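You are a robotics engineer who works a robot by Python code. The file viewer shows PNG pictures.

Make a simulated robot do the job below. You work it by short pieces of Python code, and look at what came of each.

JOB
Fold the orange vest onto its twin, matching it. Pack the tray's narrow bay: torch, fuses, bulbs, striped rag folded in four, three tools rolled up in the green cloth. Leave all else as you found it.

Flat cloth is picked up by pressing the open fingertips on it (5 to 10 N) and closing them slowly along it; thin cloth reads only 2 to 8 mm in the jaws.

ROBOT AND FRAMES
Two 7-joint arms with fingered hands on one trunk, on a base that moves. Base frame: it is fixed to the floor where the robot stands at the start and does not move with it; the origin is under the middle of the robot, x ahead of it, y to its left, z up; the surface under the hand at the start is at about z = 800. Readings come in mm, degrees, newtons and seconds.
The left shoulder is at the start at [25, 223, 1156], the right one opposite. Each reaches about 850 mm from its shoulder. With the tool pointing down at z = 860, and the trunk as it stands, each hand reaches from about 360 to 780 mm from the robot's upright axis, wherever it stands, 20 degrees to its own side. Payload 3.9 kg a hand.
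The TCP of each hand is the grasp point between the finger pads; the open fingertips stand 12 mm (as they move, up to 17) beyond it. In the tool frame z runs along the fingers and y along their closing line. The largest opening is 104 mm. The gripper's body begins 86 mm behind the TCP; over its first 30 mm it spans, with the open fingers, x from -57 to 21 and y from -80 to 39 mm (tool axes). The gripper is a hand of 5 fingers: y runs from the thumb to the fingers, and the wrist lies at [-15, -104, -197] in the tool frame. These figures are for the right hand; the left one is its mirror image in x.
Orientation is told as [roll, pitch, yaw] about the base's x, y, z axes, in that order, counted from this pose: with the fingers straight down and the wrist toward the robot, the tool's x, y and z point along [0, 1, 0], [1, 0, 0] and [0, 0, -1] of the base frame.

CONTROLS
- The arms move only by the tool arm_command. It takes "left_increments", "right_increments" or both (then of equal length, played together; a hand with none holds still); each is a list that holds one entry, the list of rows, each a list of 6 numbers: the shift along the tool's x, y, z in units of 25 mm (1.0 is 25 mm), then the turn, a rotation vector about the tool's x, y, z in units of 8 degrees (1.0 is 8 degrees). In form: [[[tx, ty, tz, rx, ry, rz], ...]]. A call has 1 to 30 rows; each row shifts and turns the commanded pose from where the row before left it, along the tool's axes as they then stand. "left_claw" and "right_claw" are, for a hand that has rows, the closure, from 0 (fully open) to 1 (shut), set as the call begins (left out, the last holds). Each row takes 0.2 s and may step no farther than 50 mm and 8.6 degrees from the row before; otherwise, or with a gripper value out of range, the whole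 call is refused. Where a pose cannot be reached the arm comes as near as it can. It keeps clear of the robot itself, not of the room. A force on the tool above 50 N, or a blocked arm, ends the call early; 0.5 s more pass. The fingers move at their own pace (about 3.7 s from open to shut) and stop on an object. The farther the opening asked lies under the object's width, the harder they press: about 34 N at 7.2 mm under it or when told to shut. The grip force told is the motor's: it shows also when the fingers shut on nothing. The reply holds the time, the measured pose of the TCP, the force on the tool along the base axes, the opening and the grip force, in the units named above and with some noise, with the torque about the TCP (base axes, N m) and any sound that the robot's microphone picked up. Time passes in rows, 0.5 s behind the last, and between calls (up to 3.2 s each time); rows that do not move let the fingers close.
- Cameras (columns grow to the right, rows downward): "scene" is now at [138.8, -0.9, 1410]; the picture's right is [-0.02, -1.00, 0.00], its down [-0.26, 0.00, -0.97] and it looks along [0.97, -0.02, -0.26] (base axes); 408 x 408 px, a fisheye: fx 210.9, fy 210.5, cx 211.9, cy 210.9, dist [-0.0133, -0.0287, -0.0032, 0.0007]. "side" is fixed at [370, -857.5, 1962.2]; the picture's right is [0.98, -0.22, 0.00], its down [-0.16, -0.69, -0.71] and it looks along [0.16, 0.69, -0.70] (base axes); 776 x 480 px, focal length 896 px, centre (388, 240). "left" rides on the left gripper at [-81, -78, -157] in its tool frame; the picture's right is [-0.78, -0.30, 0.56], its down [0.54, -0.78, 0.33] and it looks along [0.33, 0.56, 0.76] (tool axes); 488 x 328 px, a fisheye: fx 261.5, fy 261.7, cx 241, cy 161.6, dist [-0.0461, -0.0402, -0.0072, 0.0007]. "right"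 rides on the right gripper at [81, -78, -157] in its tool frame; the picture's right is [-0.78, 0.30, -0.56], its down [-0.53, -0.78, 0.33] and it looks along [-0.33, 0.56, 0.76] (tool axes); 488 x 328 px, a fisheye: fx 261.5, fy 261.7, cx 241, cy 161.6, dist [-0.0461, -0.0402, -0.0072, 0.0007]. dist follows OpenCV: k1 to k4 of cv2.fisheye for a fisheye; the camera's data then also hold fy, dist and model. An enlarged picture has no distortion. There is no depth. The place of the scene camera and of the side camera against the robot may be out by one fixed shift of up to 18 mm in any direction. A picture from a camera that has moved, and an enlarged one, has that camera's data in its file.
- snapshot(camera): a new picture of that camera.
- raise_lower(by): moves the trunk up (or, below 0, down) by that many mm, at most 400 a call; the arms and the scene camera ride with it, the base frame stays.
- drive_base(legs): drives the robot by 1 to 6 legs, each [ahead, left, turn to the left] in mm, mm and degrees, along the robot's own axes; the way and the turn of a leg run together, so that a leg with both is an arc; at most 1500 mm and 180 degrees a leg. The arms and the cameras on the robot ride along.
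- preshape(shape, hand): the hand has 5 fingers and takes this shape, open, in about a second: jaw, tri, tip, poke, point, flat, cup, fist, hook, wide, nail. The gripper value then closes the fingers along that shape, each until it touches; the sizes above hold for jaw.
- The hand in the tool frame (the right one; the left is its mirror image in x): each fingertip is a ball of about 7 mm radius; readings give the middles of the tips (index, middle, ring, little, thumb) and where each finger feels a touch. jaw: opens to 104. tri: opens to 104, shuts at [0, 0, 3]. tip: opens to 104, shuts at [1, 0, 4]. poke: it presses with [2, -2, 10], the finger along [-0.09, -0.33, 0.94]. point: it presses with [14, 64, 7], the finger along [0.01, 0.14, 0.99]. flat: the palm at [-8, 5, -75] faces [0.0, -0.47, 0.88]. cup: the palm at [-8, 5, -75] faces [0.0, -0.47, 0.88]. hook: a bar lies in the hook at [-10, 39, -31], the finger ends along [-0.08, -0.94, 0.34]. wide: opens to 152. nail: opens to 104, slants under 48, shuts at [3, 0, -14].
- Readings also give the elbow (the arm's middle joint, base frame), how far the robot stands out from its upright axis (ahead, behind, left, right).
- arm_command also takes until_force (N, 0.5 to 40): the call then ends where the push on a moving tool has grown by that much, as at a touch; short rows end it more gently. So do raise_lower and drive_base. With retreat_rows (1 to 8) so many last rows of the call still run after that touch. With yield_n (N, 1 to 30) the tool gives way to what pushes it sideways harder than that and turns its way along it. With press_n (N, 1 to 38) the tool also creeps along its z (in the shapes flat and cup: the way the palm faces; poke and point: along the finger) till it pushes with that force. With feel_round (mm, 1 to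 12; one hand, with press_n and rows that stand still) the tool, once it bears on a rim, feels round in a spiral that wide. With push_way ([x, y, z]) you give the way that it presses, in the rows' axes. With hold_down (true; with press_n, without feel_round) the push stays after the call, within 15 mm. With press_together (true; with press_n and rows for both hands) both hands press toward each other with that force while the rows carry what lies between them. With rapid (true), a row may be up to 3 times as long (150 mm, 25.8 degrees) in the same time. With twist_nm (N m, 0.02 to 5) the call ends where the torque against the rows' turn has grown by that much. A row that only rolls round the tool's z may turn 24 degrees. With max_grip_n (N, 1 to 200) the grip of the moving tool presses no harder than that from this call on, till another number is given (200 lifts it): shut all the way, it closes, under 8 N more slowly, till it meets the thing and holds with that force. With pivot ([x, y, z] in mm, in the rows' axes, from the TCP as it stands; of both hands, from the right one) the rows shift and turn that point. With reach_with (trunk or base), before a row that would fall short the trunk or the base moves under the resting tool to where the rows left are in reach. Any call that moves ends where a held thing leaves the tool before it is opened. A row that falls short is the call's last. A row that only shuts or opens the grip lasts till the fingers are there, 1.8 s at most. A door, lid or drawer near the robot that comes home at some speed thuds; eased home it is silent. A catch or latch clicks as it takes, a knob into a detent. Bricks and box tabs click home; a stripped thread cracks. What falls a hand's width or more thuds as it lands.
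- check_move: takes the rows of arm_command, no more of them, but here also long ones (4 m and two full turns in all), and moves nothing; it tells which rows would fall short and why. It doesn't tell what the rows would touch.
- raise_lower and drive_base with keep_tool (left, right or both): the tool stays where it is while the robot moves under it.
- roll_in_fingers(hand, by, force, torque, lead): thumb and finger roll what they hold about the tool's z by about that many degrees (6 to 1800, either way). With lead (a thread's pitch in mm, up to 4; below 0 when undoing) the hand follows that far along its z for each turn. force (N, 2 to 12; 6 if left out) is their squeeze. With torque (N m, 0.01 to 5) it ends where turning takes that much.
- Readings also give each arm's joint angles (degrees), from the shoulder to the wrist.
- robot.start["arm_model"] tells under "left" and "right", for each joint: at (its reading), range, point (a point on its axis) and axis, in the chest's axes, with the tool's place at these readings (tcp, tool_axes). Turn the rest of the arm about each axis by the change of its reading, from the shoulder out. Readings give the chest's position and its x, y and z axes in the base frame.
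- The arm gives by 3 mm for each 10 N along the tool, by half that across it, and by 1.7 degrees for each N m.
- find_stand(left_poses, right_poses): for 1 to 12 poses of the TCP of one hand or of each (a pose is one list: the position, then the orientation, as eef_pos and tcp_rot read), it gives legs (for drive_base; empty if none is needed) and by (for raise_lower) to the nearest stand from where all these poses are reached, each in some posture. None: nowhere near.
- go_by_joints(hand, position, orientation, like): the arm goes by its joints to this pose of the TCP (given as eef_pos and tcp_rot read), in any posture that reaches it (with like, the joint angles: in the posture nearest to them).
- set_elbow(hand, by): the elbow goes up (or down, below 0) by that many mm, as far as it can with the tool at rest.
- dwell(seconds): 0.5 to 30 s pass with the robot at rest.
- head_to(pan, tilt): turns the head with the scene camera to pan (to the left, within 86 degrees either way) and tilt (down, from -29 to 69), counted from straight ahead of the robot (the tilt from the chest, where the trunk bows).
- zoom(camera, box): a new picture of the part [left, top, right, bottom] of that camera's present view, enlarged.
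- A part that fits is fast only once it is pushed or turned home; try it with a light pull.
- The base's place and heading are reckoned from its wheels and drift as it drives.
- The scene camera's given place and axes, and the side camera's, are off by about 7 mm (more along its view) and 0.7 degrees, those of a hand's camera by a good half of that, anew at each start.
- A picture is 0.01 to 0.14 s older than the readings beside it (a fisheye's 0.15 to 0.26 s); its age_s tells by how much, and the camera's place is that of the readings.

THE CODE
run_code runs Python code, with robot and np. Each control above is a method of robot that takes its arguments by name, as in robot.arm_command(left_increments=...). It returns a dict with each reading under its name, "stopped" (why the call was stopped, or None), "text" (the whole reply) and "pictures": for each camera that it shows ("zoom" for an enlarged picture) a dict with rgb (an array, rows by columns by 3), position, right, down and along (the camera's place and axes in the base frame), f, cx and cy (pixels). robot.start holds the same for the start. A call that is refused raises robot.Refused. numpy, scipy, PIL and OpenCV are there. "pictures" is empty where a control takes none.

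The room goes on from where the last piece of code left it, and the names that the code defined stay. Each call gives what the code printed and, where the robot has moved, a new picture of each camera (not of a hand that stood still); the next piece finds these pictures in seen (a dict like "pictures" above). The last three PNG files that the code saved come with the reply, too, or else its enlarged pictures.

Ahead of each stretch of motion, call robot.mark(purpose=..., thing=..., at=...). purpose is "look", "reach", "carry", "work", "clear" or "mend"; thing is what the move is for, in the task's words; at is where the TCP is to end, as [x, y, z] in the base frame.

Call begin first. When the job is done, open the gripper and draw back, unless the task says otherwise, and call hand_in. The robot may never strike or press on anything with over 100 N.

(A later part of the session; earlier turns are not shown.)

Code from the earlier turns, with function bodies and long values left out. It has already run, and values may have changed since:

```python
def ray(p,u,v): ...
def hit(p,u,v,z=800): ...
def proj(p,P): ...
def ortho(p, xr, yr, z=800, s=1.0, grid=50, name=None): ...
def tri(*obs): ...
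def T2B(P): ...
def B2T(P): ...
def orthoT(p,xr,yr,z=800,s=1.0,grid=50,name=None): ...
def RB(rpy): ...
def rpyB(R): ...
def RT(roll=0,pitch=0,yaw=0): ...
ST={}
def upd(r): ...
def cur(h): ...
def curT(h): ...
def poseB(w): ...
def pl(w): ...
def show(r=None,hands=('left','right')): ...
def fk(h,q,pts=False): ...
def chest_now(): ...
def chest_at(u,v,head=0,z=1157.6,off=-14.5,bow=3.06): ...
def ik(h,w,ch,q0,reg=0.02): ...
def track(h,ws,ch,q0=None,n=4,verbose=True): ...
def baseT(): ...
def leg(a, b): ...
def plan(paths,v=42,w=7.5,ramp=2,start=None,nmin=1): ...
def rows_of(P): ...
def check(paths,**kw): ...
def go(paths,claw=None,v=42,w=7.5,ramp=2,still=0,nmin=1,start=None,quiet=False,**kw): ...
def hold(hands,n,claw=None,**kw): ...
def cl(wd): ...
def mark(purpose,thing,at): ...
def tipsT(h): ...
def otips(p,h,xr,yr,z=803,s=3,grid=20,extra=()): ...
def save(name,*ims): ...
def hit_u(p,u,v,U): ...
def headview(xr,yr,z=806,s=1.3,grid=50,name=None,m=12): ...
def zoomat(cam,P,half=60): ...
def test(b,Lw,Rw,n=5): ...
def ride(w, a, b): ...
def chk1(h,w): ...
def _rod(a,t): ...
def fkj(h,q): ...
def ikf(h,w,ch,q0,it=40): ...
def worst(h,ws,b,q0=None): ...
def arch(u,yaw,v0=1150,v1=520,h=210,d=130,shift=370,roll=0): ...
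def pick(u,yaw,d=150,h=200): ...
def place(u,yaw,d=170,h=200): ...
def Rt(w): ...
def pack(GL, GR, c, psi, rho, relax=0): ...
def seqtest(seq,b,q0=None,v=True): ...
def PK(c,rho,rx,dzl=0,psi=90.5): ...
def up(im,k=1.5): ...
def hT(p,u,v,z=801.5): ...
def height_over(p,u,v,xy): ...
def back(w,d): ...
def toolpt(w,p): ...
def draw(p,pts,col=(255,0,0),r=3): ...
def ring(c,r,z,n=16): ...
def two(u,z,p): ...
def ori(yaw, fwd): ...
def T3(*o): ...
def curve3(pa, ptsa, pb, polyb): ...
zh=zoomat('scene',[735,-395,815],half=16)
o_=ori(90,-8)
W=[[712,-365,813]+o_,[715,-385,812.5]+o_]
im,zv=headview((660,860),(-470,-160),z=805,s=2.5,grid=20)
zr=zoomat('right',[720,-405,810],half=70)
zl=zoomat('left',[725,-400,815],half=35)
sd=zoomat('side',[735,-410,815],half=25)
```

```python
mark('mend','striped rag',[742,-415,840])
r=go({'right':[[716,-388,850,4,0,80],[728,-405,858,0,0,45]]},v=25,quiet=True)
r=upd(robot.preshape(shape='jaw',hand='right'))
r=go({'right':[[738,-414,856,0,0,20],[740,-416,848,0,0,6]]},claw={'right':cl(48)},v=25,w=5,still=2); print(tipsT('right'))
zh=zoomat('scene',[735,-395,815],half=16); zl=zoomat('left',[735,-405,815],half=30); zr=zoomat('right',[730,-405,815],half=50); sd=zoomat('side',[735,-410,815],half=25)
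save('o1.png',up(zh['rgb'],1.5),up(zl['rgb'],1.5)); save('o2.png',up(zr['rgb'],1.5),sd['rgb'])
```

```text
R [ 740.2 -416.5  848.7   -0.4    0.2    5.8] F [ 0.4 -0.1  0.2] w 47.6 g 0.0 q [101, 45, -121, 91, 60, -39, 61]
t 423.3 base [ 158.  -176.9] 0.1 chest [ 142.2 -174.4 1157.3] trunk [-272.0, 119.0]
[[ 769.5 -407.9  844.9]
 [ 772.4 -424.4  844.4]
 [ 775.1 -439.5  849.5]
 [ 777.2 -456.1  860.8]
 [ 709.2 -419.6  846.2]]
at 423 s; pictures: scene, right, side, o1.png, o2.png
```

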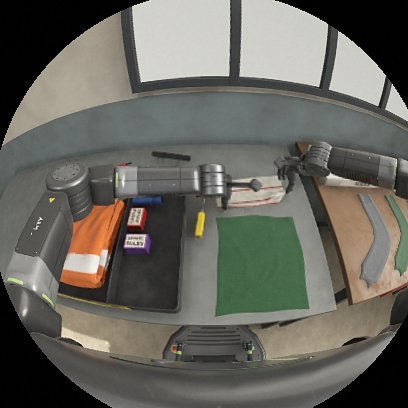

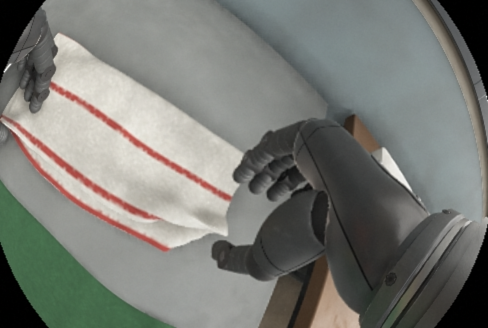

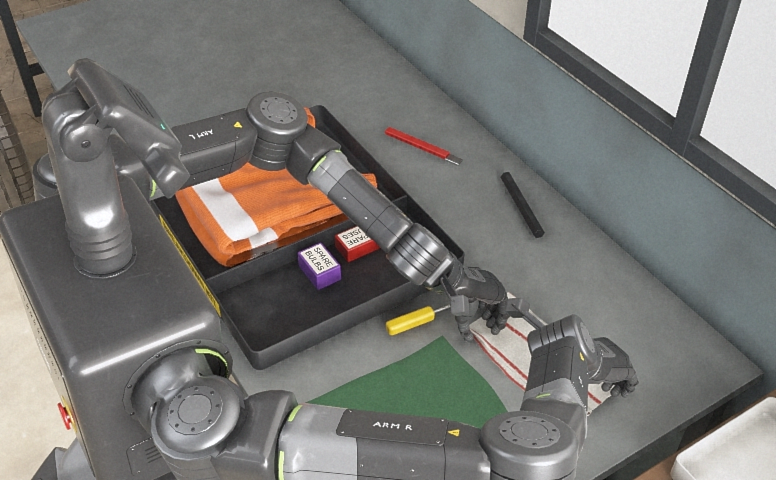

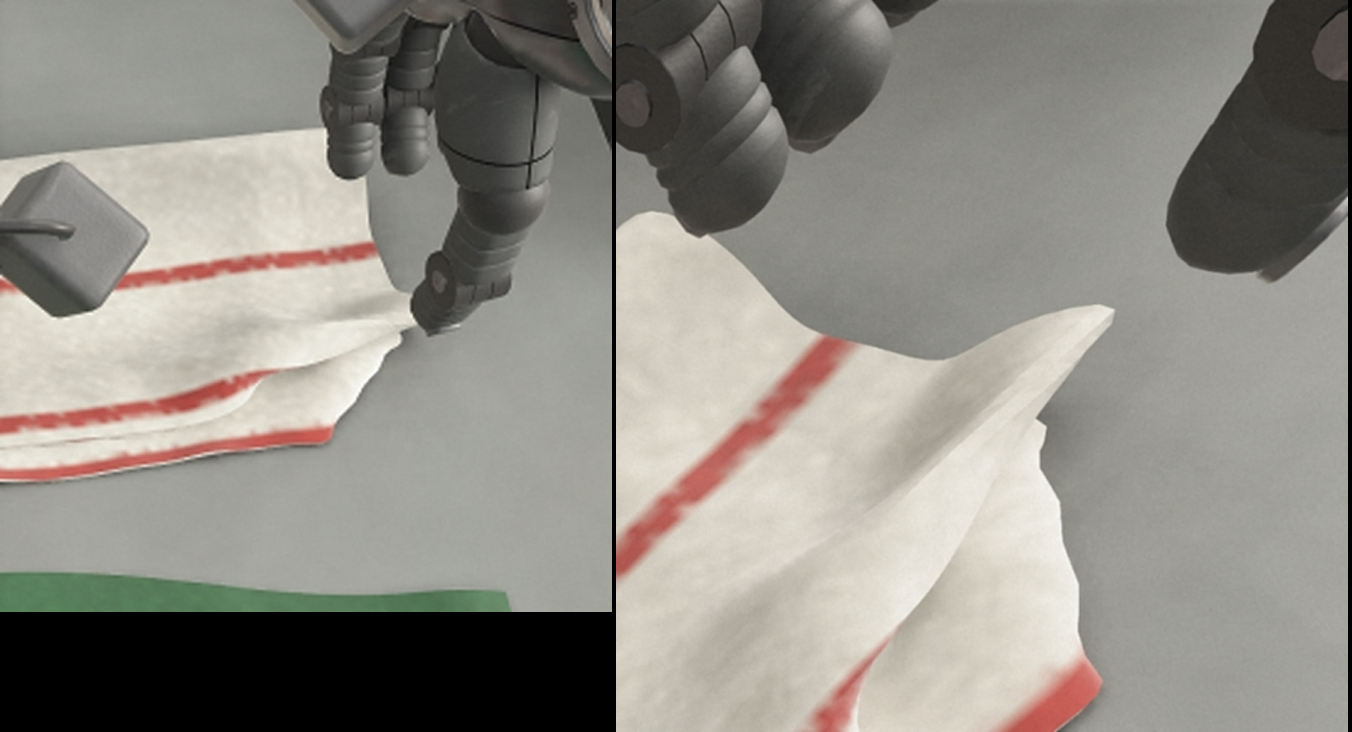

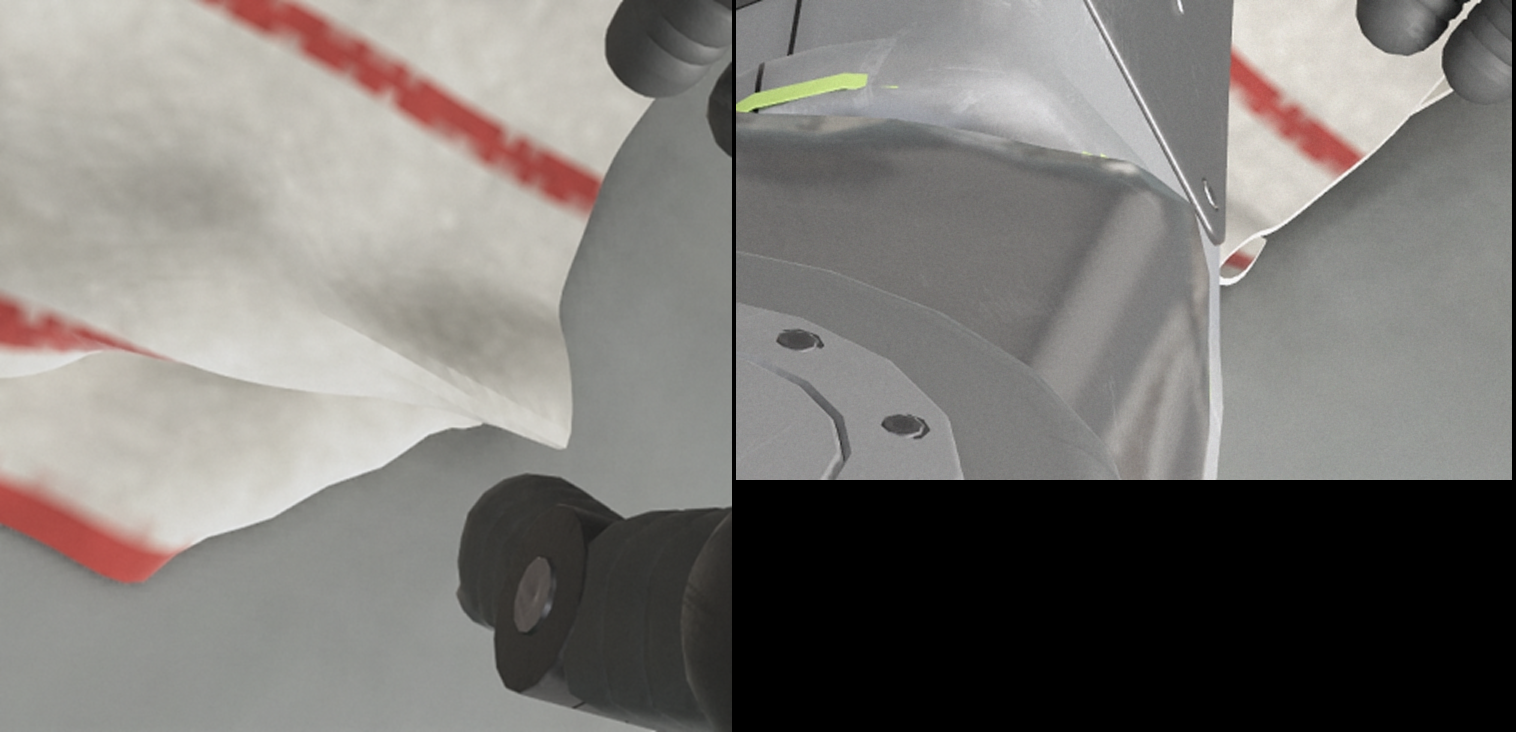

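```python
k=1.5
print('nose',T3((zl,(1113-616)/k,312/k),(zr,567/k,446/k)))
print('stripe end',T3((zl,(845-616)/k,340/k),(zr,595/k,198/k),(zh,373/k,248/k)))
print('base',T3((zl,(940-616)/k,359/k),(zr,560/k,305/k)))
print('dogear near',T3((zl,(1102-616)/k,683/k),(zr,138/k,582/k),(zh,331/k,441/k)))
print('dogear far',T3((zl,(1046-616)/k,428/k),(zr,480/k,426/k),(zh,401/k,340/k)))
print('edge vanishes',T3((zl,(897-616)/k,628/k),(zr,165/k,358/k),(zh,275/k,370/k)))
for px in [(1222-736,282),(1266-736,238),(1350-736,168)]:
    print(px,[np.round(hT(sd,*px,z_)) for z_ in (803,812,820)])
print('thumb seen',T3((zr,505/k,520/k),(zl,(1210-616)/k,232/k)), tipsT('right')[4])
```

```text
nose (array([ 728.9, -431.8,  817.7]), array([1.2, 1.2]))
stripe end (array([ 761.3, -420.4,  815.7]), array([3. , 0.3, 2.7]))
base (array([ 747.9, -425.5,  810. ]), array([0.8, 0.8]))
dogear near (array([ 691.2, -394.8,  808.8]), array([2.1, 1.1, 1.3]))
dogear far (array([ 727.7, -422.4,  811. ]), array([2.7, 0.6, 2.5]))
edge vanishes (array([ 709.5, -380.6,  820.1]), array([2.3, 1.2, 1.6]))
(486, 282) [array([ 749., -418.,  803.]), array([ 744., -422.,  812.]), array([ 739., -425.,  820.])]
(530, 238) [array([ 760., -415.,  803.]), array([ 755., -419.,  812.]), array([ 750., -422.,  820.])]
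(614, 168) [array([ 781., -412.,  803.]), array([ 775., -416.,  812.]), array([ 770., -419.,  820.])]
thumb seen (array([ 707.7, -415.7,  845.2]), array([1.1, 1.1])) [ 709.2 -419.6  846.2]
at 423 s; pictures: none, as the robot has not moved
```

```python
def tcp_for_thumb(t,half=19.5,yaw=8,pitch=-2): return [t[0]+half*np.cos(np.radians(yaw)),t[1]+half*np.sin(np.radians(yaw)),t[2]+3.2,0,pitch,yaw]
r=go({'right':[tcp_for_thumb([709,-428,832]),tcp_for_thumb([711,-428,814])]},claw={'right':cl(23)},v=8,ramp=1,quiet=True); print(tipsT('right')[[0,4]])
r=go({'right':[tcp_for_thumb([721,-427,814]),tcp_for_thumb([738,-424,828]),tcp_for_thumb([757,-421,828])]},v=6,ramp=1); print(tipsT('right')[[0,4]])
zh=zoomat('scene',[745,-400,815],half=16); zl=zoomat('left',[745,-405,815],half=30); zr=zoomat('right',[745,-405,815],half=50); sd=zoomat('side',[750,-410,815],half=25)
save('o1.png',up(zh['rgb'],1.5),up(zl['rgb'],1.5)); save('o2.png',up(zr['rgb'],1.5),sd['rgb'])
```

```text
[[ 746.8 -415.7  814.3]
 [ 712.2 -427.1  813.3]]
R [ 776.9 -418.3  831.1    0.1   -2.1    8. ] F [ 0.1 -0.   0.4] w 22.1 g 0.0 q [97, 41, -122, 81, 63, -32, 55]
t 427.4 base [ 158.  -176.9] 0.1 chest [ 142.5 -174.3 1156.6] trunk [-272.0, 119.0]
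[[ 793.2 -409.2  828.2]
 [ 757.7 -420.7  828. ]]
at 427 s; pictures: scene, right, side, o1.png, o2.png
```

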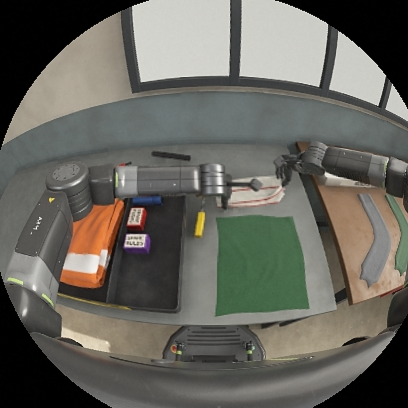

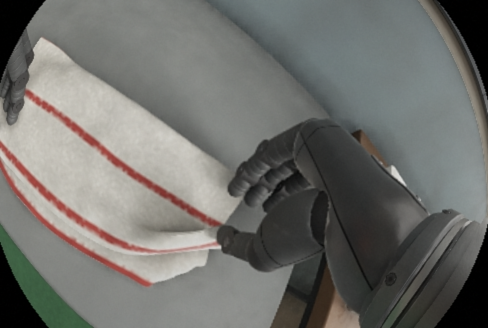

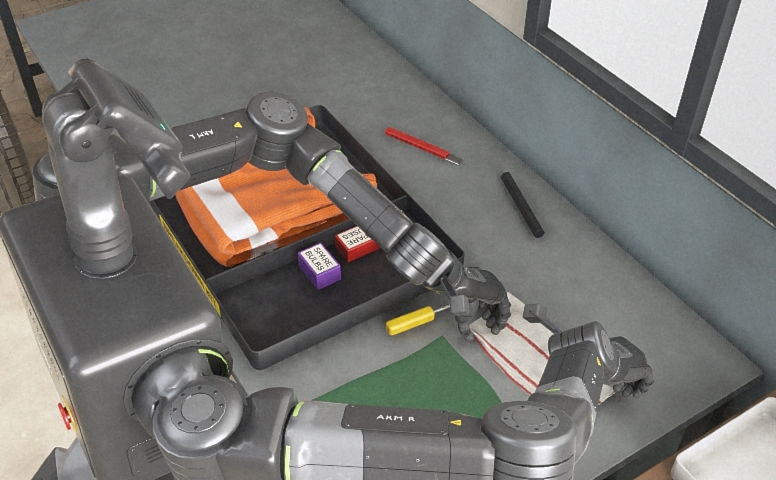

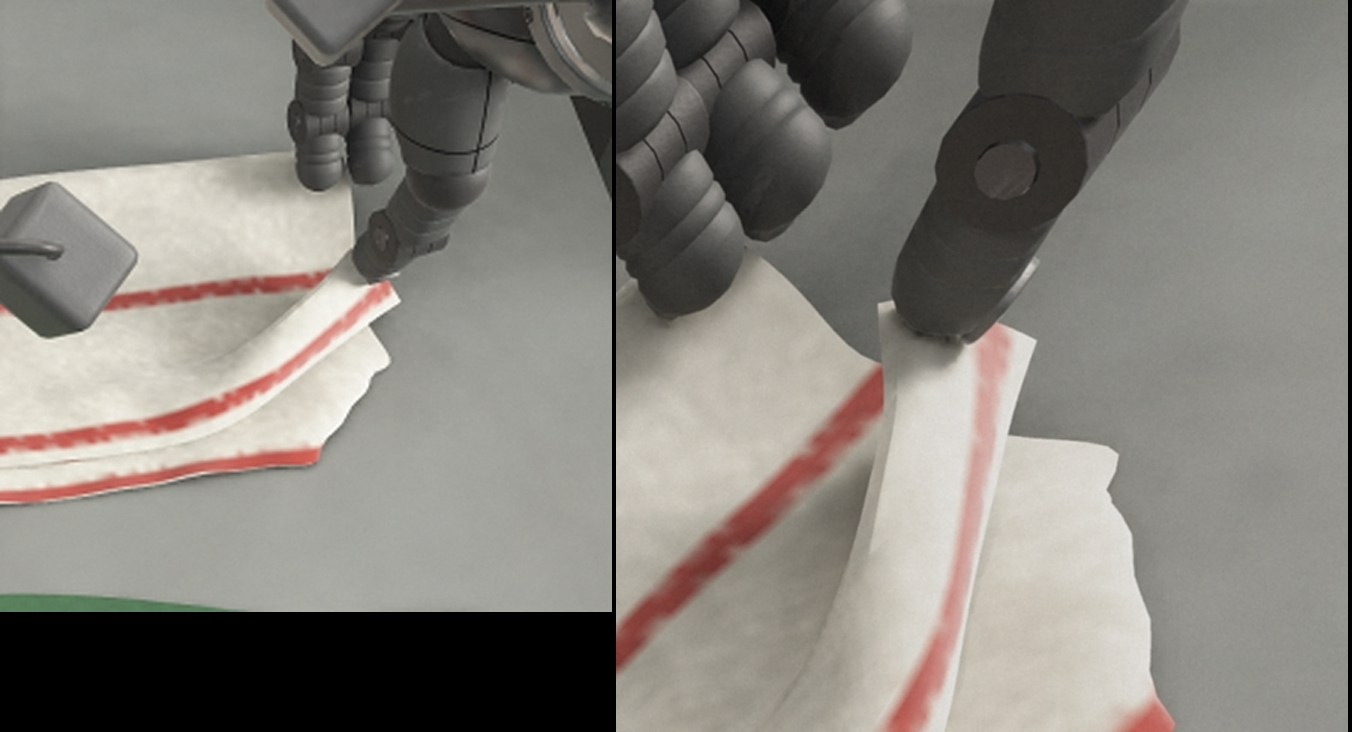

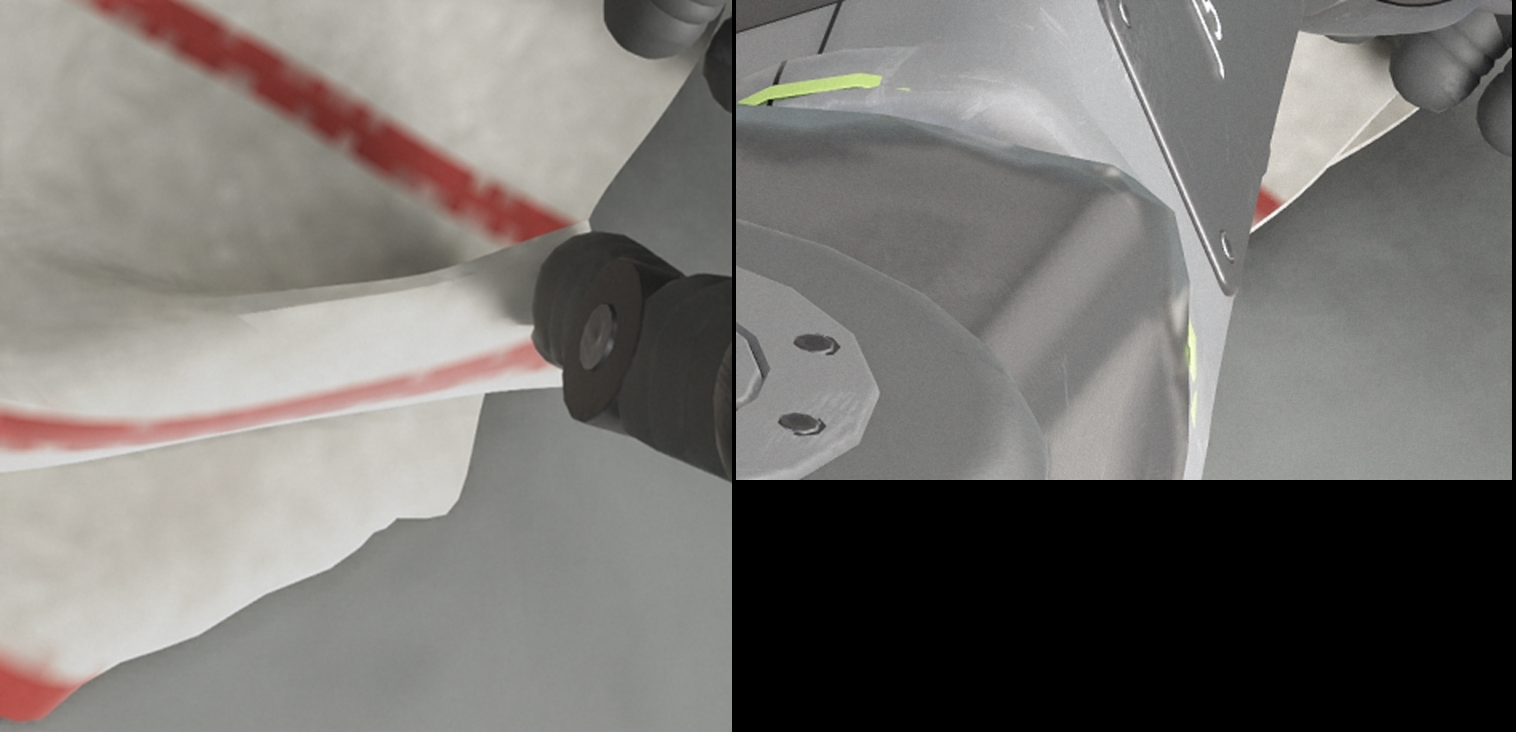

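```python
r=go({'right':[[776,-415.5,817,0,-2,8]]},v=6,ramp=0,quiet=True)
r=hold(['right'],6,press_n=5); print(tipsT('right')[[0,1,4]])
c=curT('right')
r=go({'right':[[c[0]-26,c[1]-3.5,c[2],0,-2,8]]},claw={'right':cl(74)},v=2.9,ramp=0,press_n=4); print(tipsT('right')[[0,1,4]])
zh=zoomat('scene',[735,-400,810],half=18); zl=zoomat('left',[735,-405,810],half=35); zr=zoomat('right',[735,-405,810],half=60)
save('o1.png',up(zh['rgb'],1.5),up(zl['rgb'],1.5)); save('o2.png',up(zr['rgb'],1.5))
```

```text
R [ 775.3 -415.5  815.7    0.1   -2.     7.9] F [ 0.1 -1.   4.5] w 22.3 g 0.1 q [95, 40, -121, 80, 60, -31, 57]
t 429.7 base [ 158.  -176.9] 0.1 chest [ 141.9 -174.4 1156.6] trunk [-272.0, 119.0]
[[ 791.6 -406.4  812.8]
 [ 795.8 -423.5  812.1]
 [ 756.9 -417.9  812.2]]
R [ 751.  -418.9  813.3    0.1   -2.2    7.9] F [ 1.1 -0.1  5.1] w 29.4 g 0.5 q [95, 44, -120, 87, 54, -33, 62]
t 432.4 base [ 158.  -176.9] 0.1 chest [ 142.  -174.1 1156.6] trunk [-272.0, 119.0]
[[ 772.  -410.3  809.6]
 [ 773.1 -426.8  810.2]
 [ 728.6 -421.6  809.5]]
at 432 s; pictures: scene, right, side, o1.png, o2.png
```

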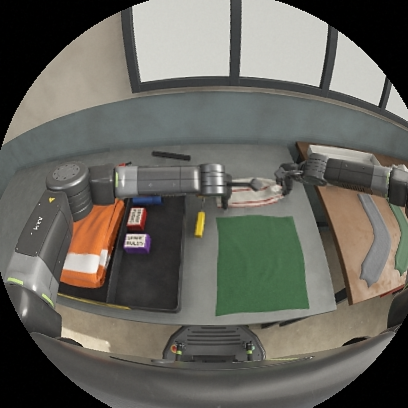

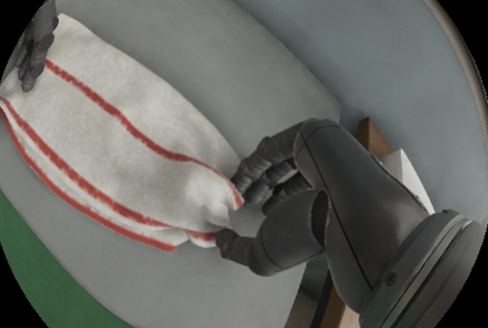

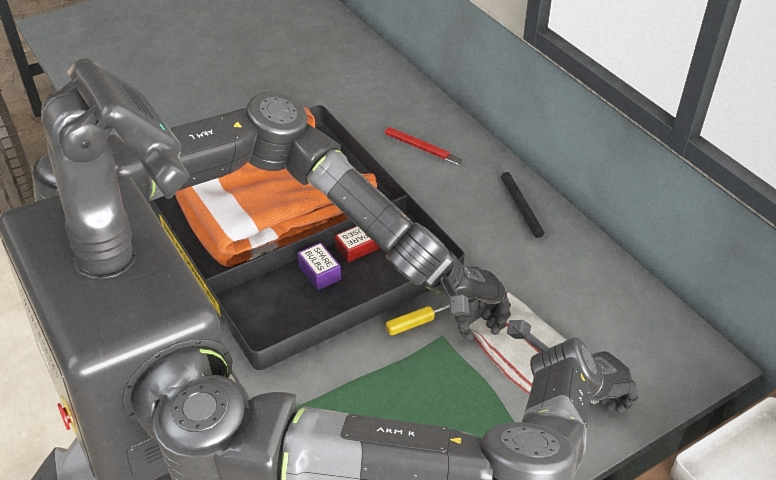

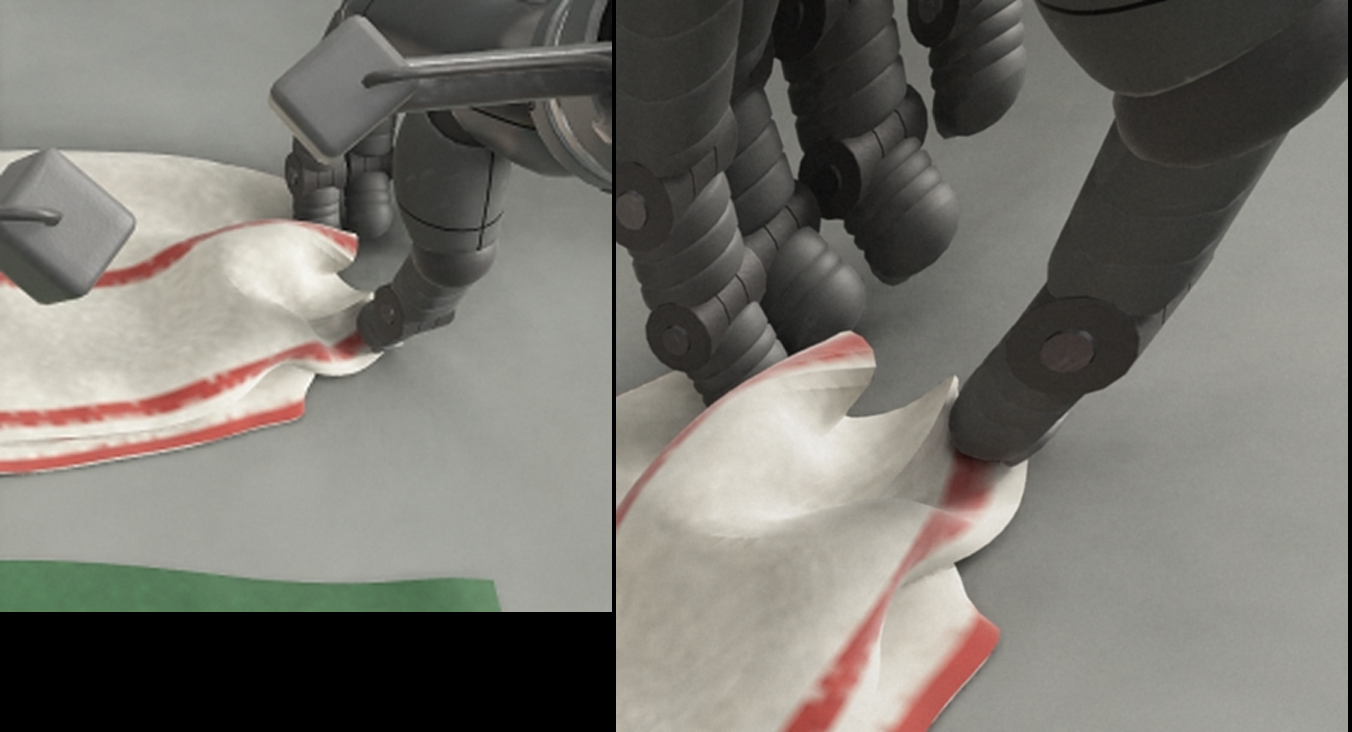

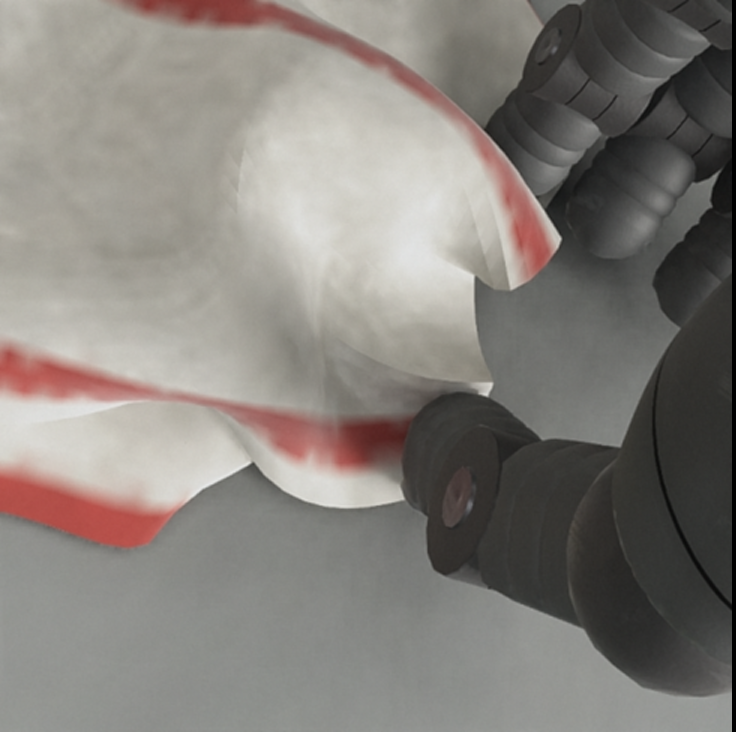

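```python
r=hold(['right'],10,claw={'right':cl(76)},press_n=1.5); print(tipsT('right')[[0,1,4]])
zh=zoomat('scene',[735,-400,810],half=18); zl=zoomat('left',[735,-405,810],half=35); zr=zoomat('right',[735,-405,810],half=60)
save('o1.png',up(zh['rgb'],1.5),up(zl['rgb'],1.5)); save('o2.png',up(zr['rgb'],1.5))
```

```text
R [ 749.7 -419.3  814.1    0.1   -2.     7.9] F [ 0.3 -0.2  1.8] w 76.1 g 0.0 q [95, 44, -120, 87, 54, -34, 62]
t 435.2 base [ 158.  -176.9] 0.1 chest [ 142.3 -174.4 1156.6] trunk [-272.0, 119.0]
[[ 793.3 -406.8  811.5]
 [ 795.4 -423.8  812.2]
 [ 706.  -425.7  809.9]]
at 435 s; pictures: scene, right, side, o1.png, o2.png
```

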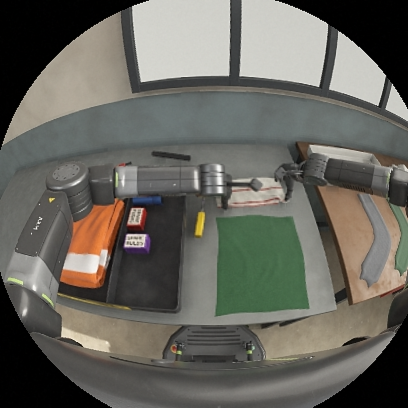

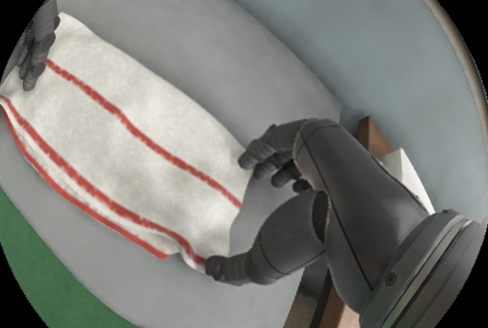

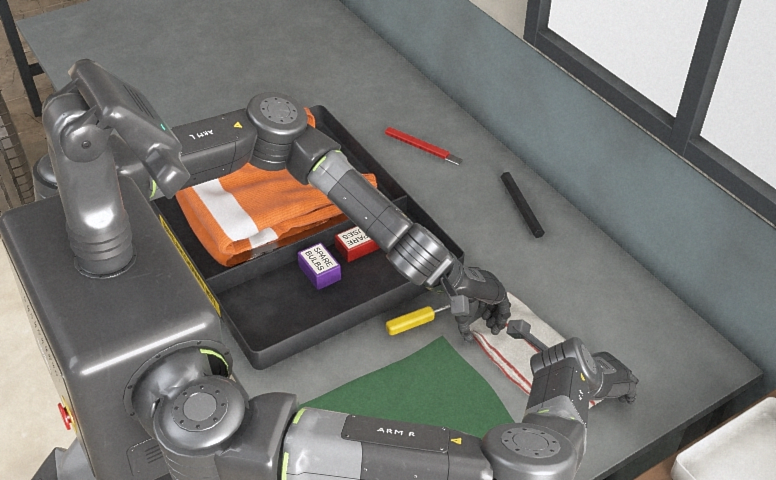

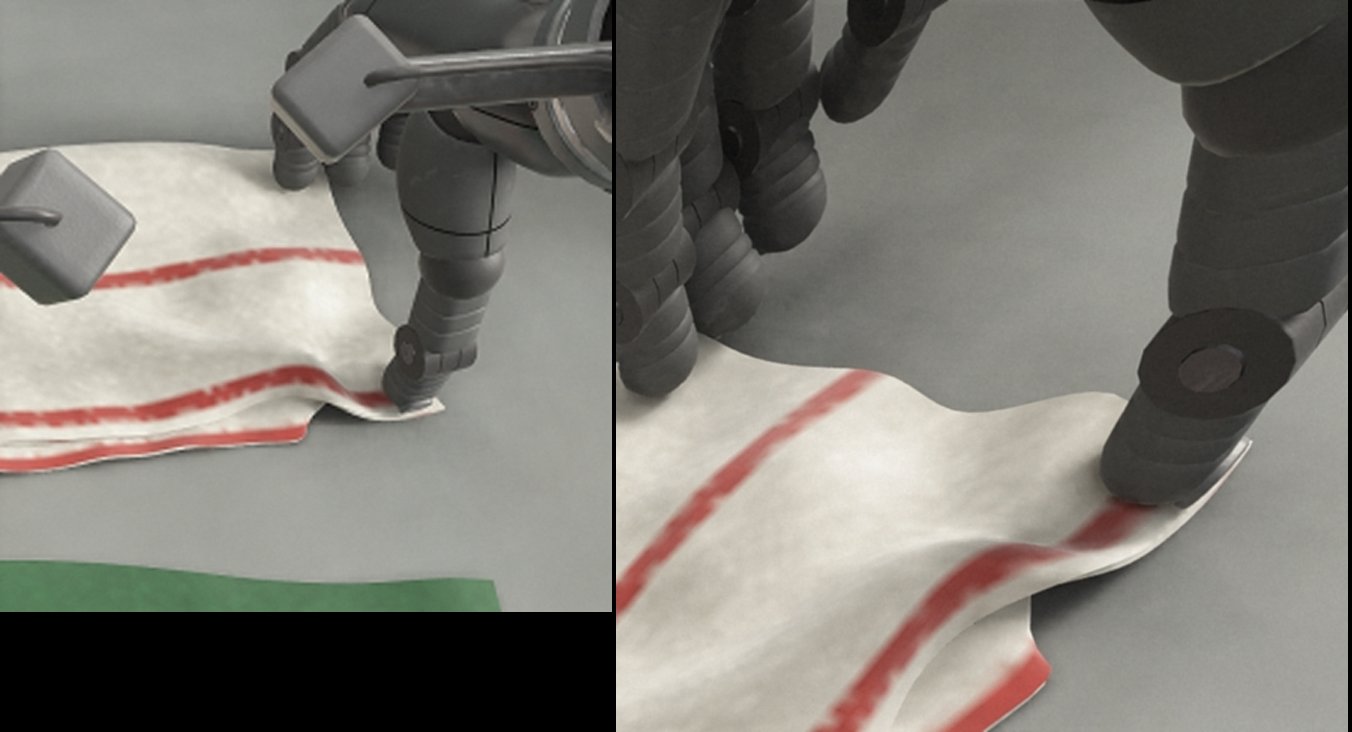

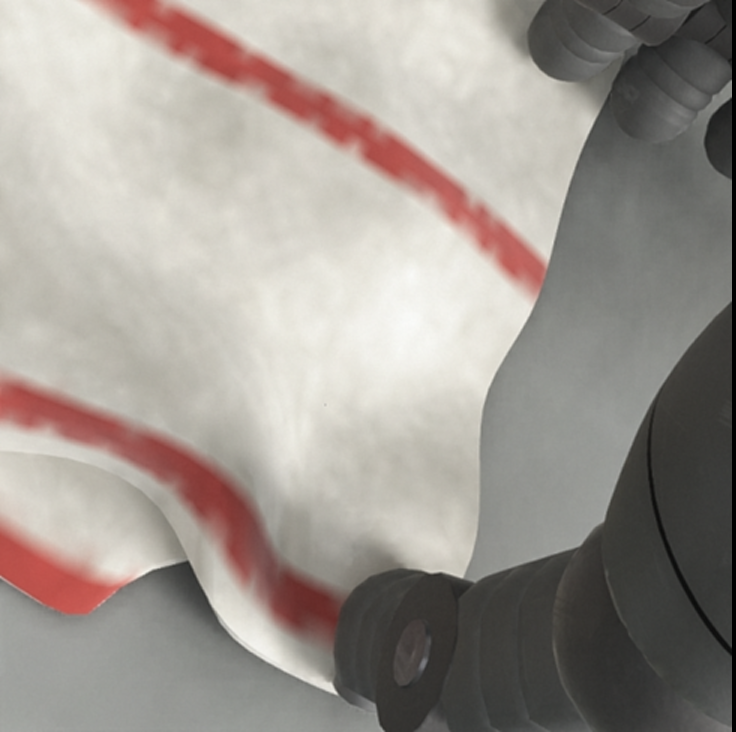

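```python
paths={'left':[[692,-216,850,-4,0,-10],[700,-140,915,0,-5,-25],[705,-70,930,0,-8,-35]],
       'right':[[750,-420,850,0,-2,14],[752,-430,872,0,0,55],[754,-432,858,0,0,90]]}
rr=check(paths,v=30)
mark('reach','striped rag',[754,-432,858])
r=go(paths,claw={'right':cl(34)},v=30)
im,zv=headview((640,860),(-470,-150),z=805,s=2.4,grid=20)
zr=zoomat('right',[750,-400,805],half=80); zl=zoomat('left',[745,-290,805],half=70)
save('o1.png',im,otips(zr,'right',(660,850),(-480,-320),z=805,s=2.8)); save('o2.png',zl['rgb'],zr['rgb'])
```

```text
14 rows; every row is in reach
left fingertips at the last pose, as now bent (base frame): [[711.0, 146.0, 926.0], [716.0, 162.0, 926.0], [720.0, 177.0, 930.0], [725.0, 192.0, 942.0], [670.0, 164.0, 921.0]]
right fingertips at the last pose, as now bent (base frame): [[832.0, -129.0, 854.0], [848.0, -124.0, 854.0], [864.0, -117.0, 858.0], [878.0, -115.0, 871.0], [867.0, -212.0, 855.0]]
L [706.1 -70.2 927.2  -0.2  -7.9 -35.1] F [ 0.3 -0.5 -0.3] w 29.0 g 0.0 q [95, 43, -102, 102, 64, -40, 37]
R [ 754.7 -431.5  858.1    0.2    0.    90.3] F [ 0.1 -0.1  0. ] w 32.9 g 0.1 q [84, 30, -92, 36, 129, -79, -92]
t 439.2 base [ 158.  -176.9] 0.1 chest [ 142.9 -173.3 1158.3] trunk [-272.0, 119.0]
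at 439 s; pictures: scene, right, left, side, o1.png, o2.png
```

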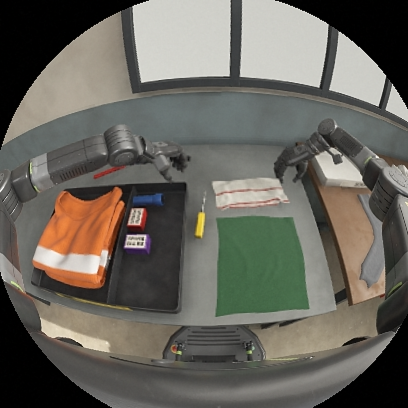

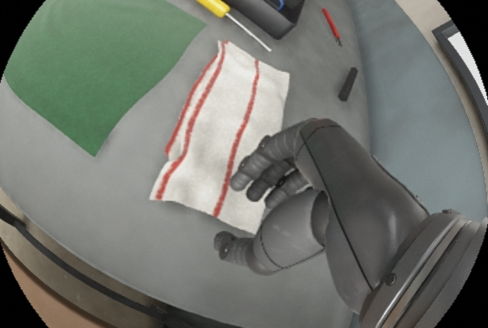

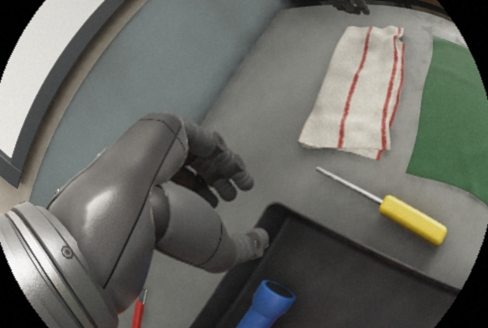

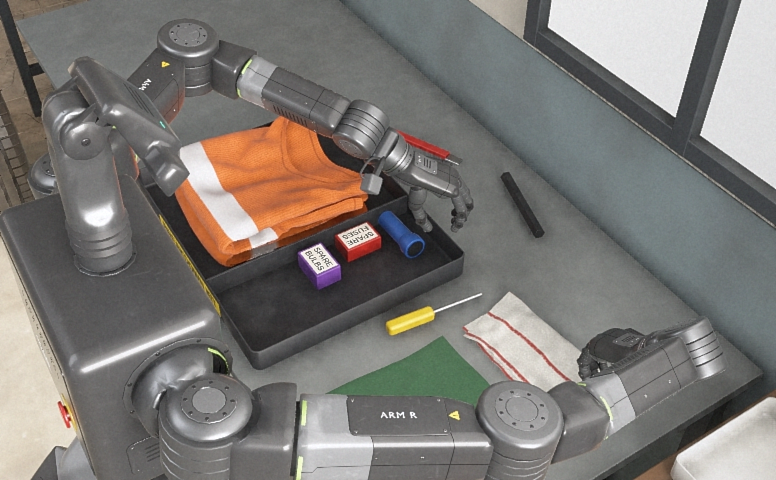

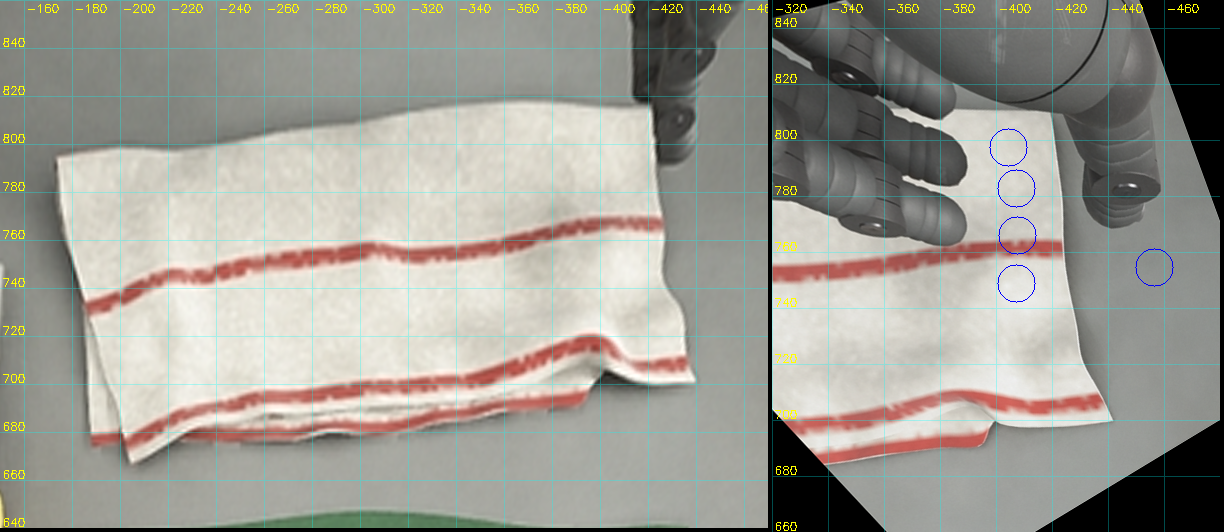

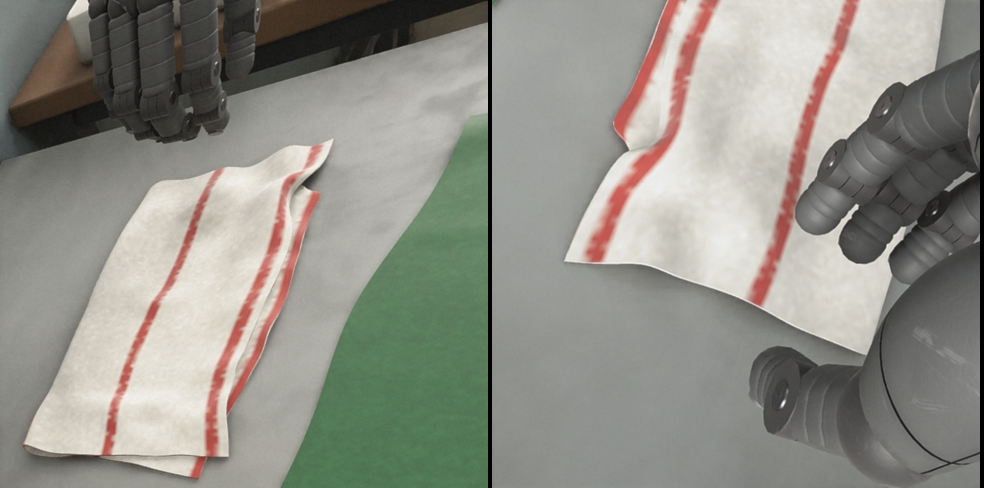

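```python
W=[[753,-419,836,0,-4,94],[752,-416.5,821,0,-5,96]]
check({'right':W})
mark('reach','striped rag',[752,-416,814])
r=go({'right':W},claw={'right':cl(30)},v=14,ramp=1,quiet=True,max_grip_n=200)
r=hold(['right'],5,press_n=7); print(tipsT('right'))
r=hold(['right'],8,claw={'right':1},press_n=7); print(tipsT('right')); print(ST['right_fingertips'])
zh=zoomat('scene',[750,-410,812],half=16); zr=zoomat('right',[752,-416,812],half=55)
save('o1.png',up(zh['rgb'],1.5),up(zr['rgb'],1.5))
```

```text
3 rows; every row is in reach
right fingertips at the last pose, as now bent (base frame): [[830.0, -137.0, 819.0], [845.0, -130.0, 819.0], [861.0, -123.0, 823.0], [874.0, -115.0, 835.0], [856.0, -179.0, 816.0]]
R [ 752.6 -416.5  814.3   -0.3   -4.3   95.8] F [-0.6 -0.9  7.4] w 29.4 g 0.1 q [78, 18, -88, 11, 130, -87, -109]
t 442.3 base [ 158.  -176.9] 0.1 chest [ 142.  -172.7 1158.4] trunk [-272.0, 119.0]
[[ 745.  -394.7  812.4]
 [ 761.3 -393.2  812.1]
 [ 777.9 -391.8  815.9]
 [ 794.1 -388.2  827.9]
 [ 753.8 -439.2  810.4]]
R [ 753.  -415.7  813.    -0.4   -4.6   95.9] F [ 1.7 -0.3  6.7] w 0.0 g 34.1 q [78, 17, -88, 10, 130, -88, -110]
t 445.7 base [ 158.  -176.9] 0.1 chest [ 142.4 -172.7 1158.3] trunk [-272.0, 119.0]
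[[ 746.6 -413.8  809.1]
 [ 764.1 -415.   809.6]
 [ 781.6 -413.1  813.3]
 [ 795.7 -410.1  825.3]
 [ 753.6 -414.   811. ]]
[[6.2, 2.2, 4.0], [-11.1, -0.7, 3.4], [-28.7, -0.3, -0.1], [-43.1, 2.2, -11.9], [-0.8, 1.5, 2.1]]
at 446 s; pictures: scene, right, side, o1.png
```

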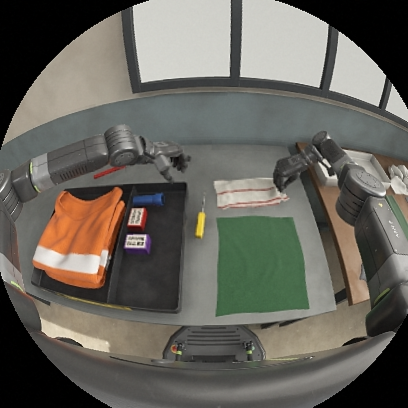

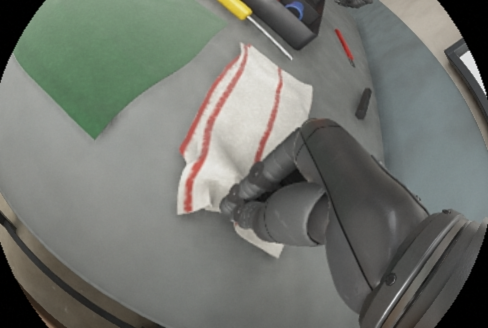

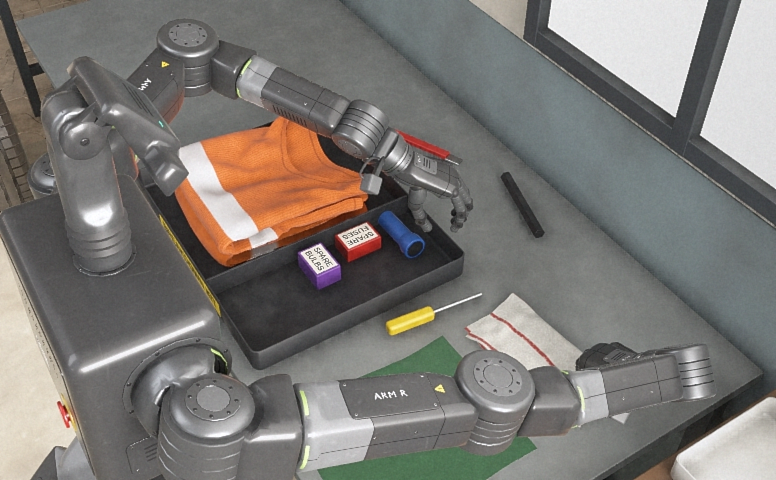

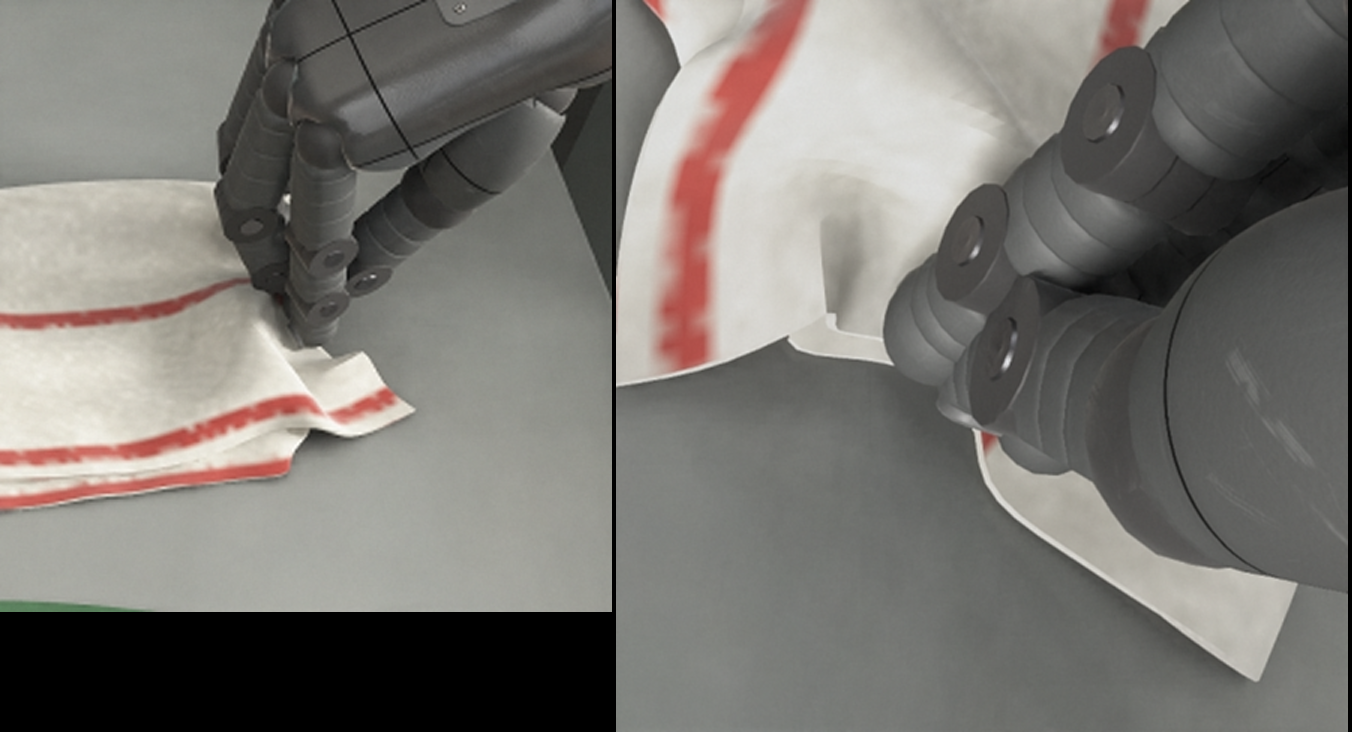

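```python
mark('work','striped rag',[738,-216,816])
r=go({'right':[[751,-405,848,0,-2,96]]},v=12,ramp=1); print(ST['right_fingertips'])
zh=zoomat('scene',[750,-405,825],half=16); zr=zoomat('right',[752,-405,835],half=70); zl=zoomat('left',[750,-400,825],half=30)
save('o1.png',up(zh['rgb'],1.5),up(zr['rgb'],1.5)); save('o2.png',zl['rgb'])
```

```text
R [ 749.5 -404.4  844.2    0.2   -2.4   96. ] F [ 0.1 -0.3  0.5] w 0.0 g 4.8 q [81, 26, -89, 32, 128, -82, -97]
t 447.4 base [ 158.  -176.9] 0.1 chest [ 143.  -173.1 1158.5] trunk [-273.0, 118.0]
[[7.3, 4.5, 4.5], [-10.9, -0.1, 3.9], [-27.5, 4.4, -0.3], [-41.7, 5.6, -12.2], [-0.6, -0.2, 2.6]]
at 448 s; pictures: scene, right, side, o1.png, o2.png
```

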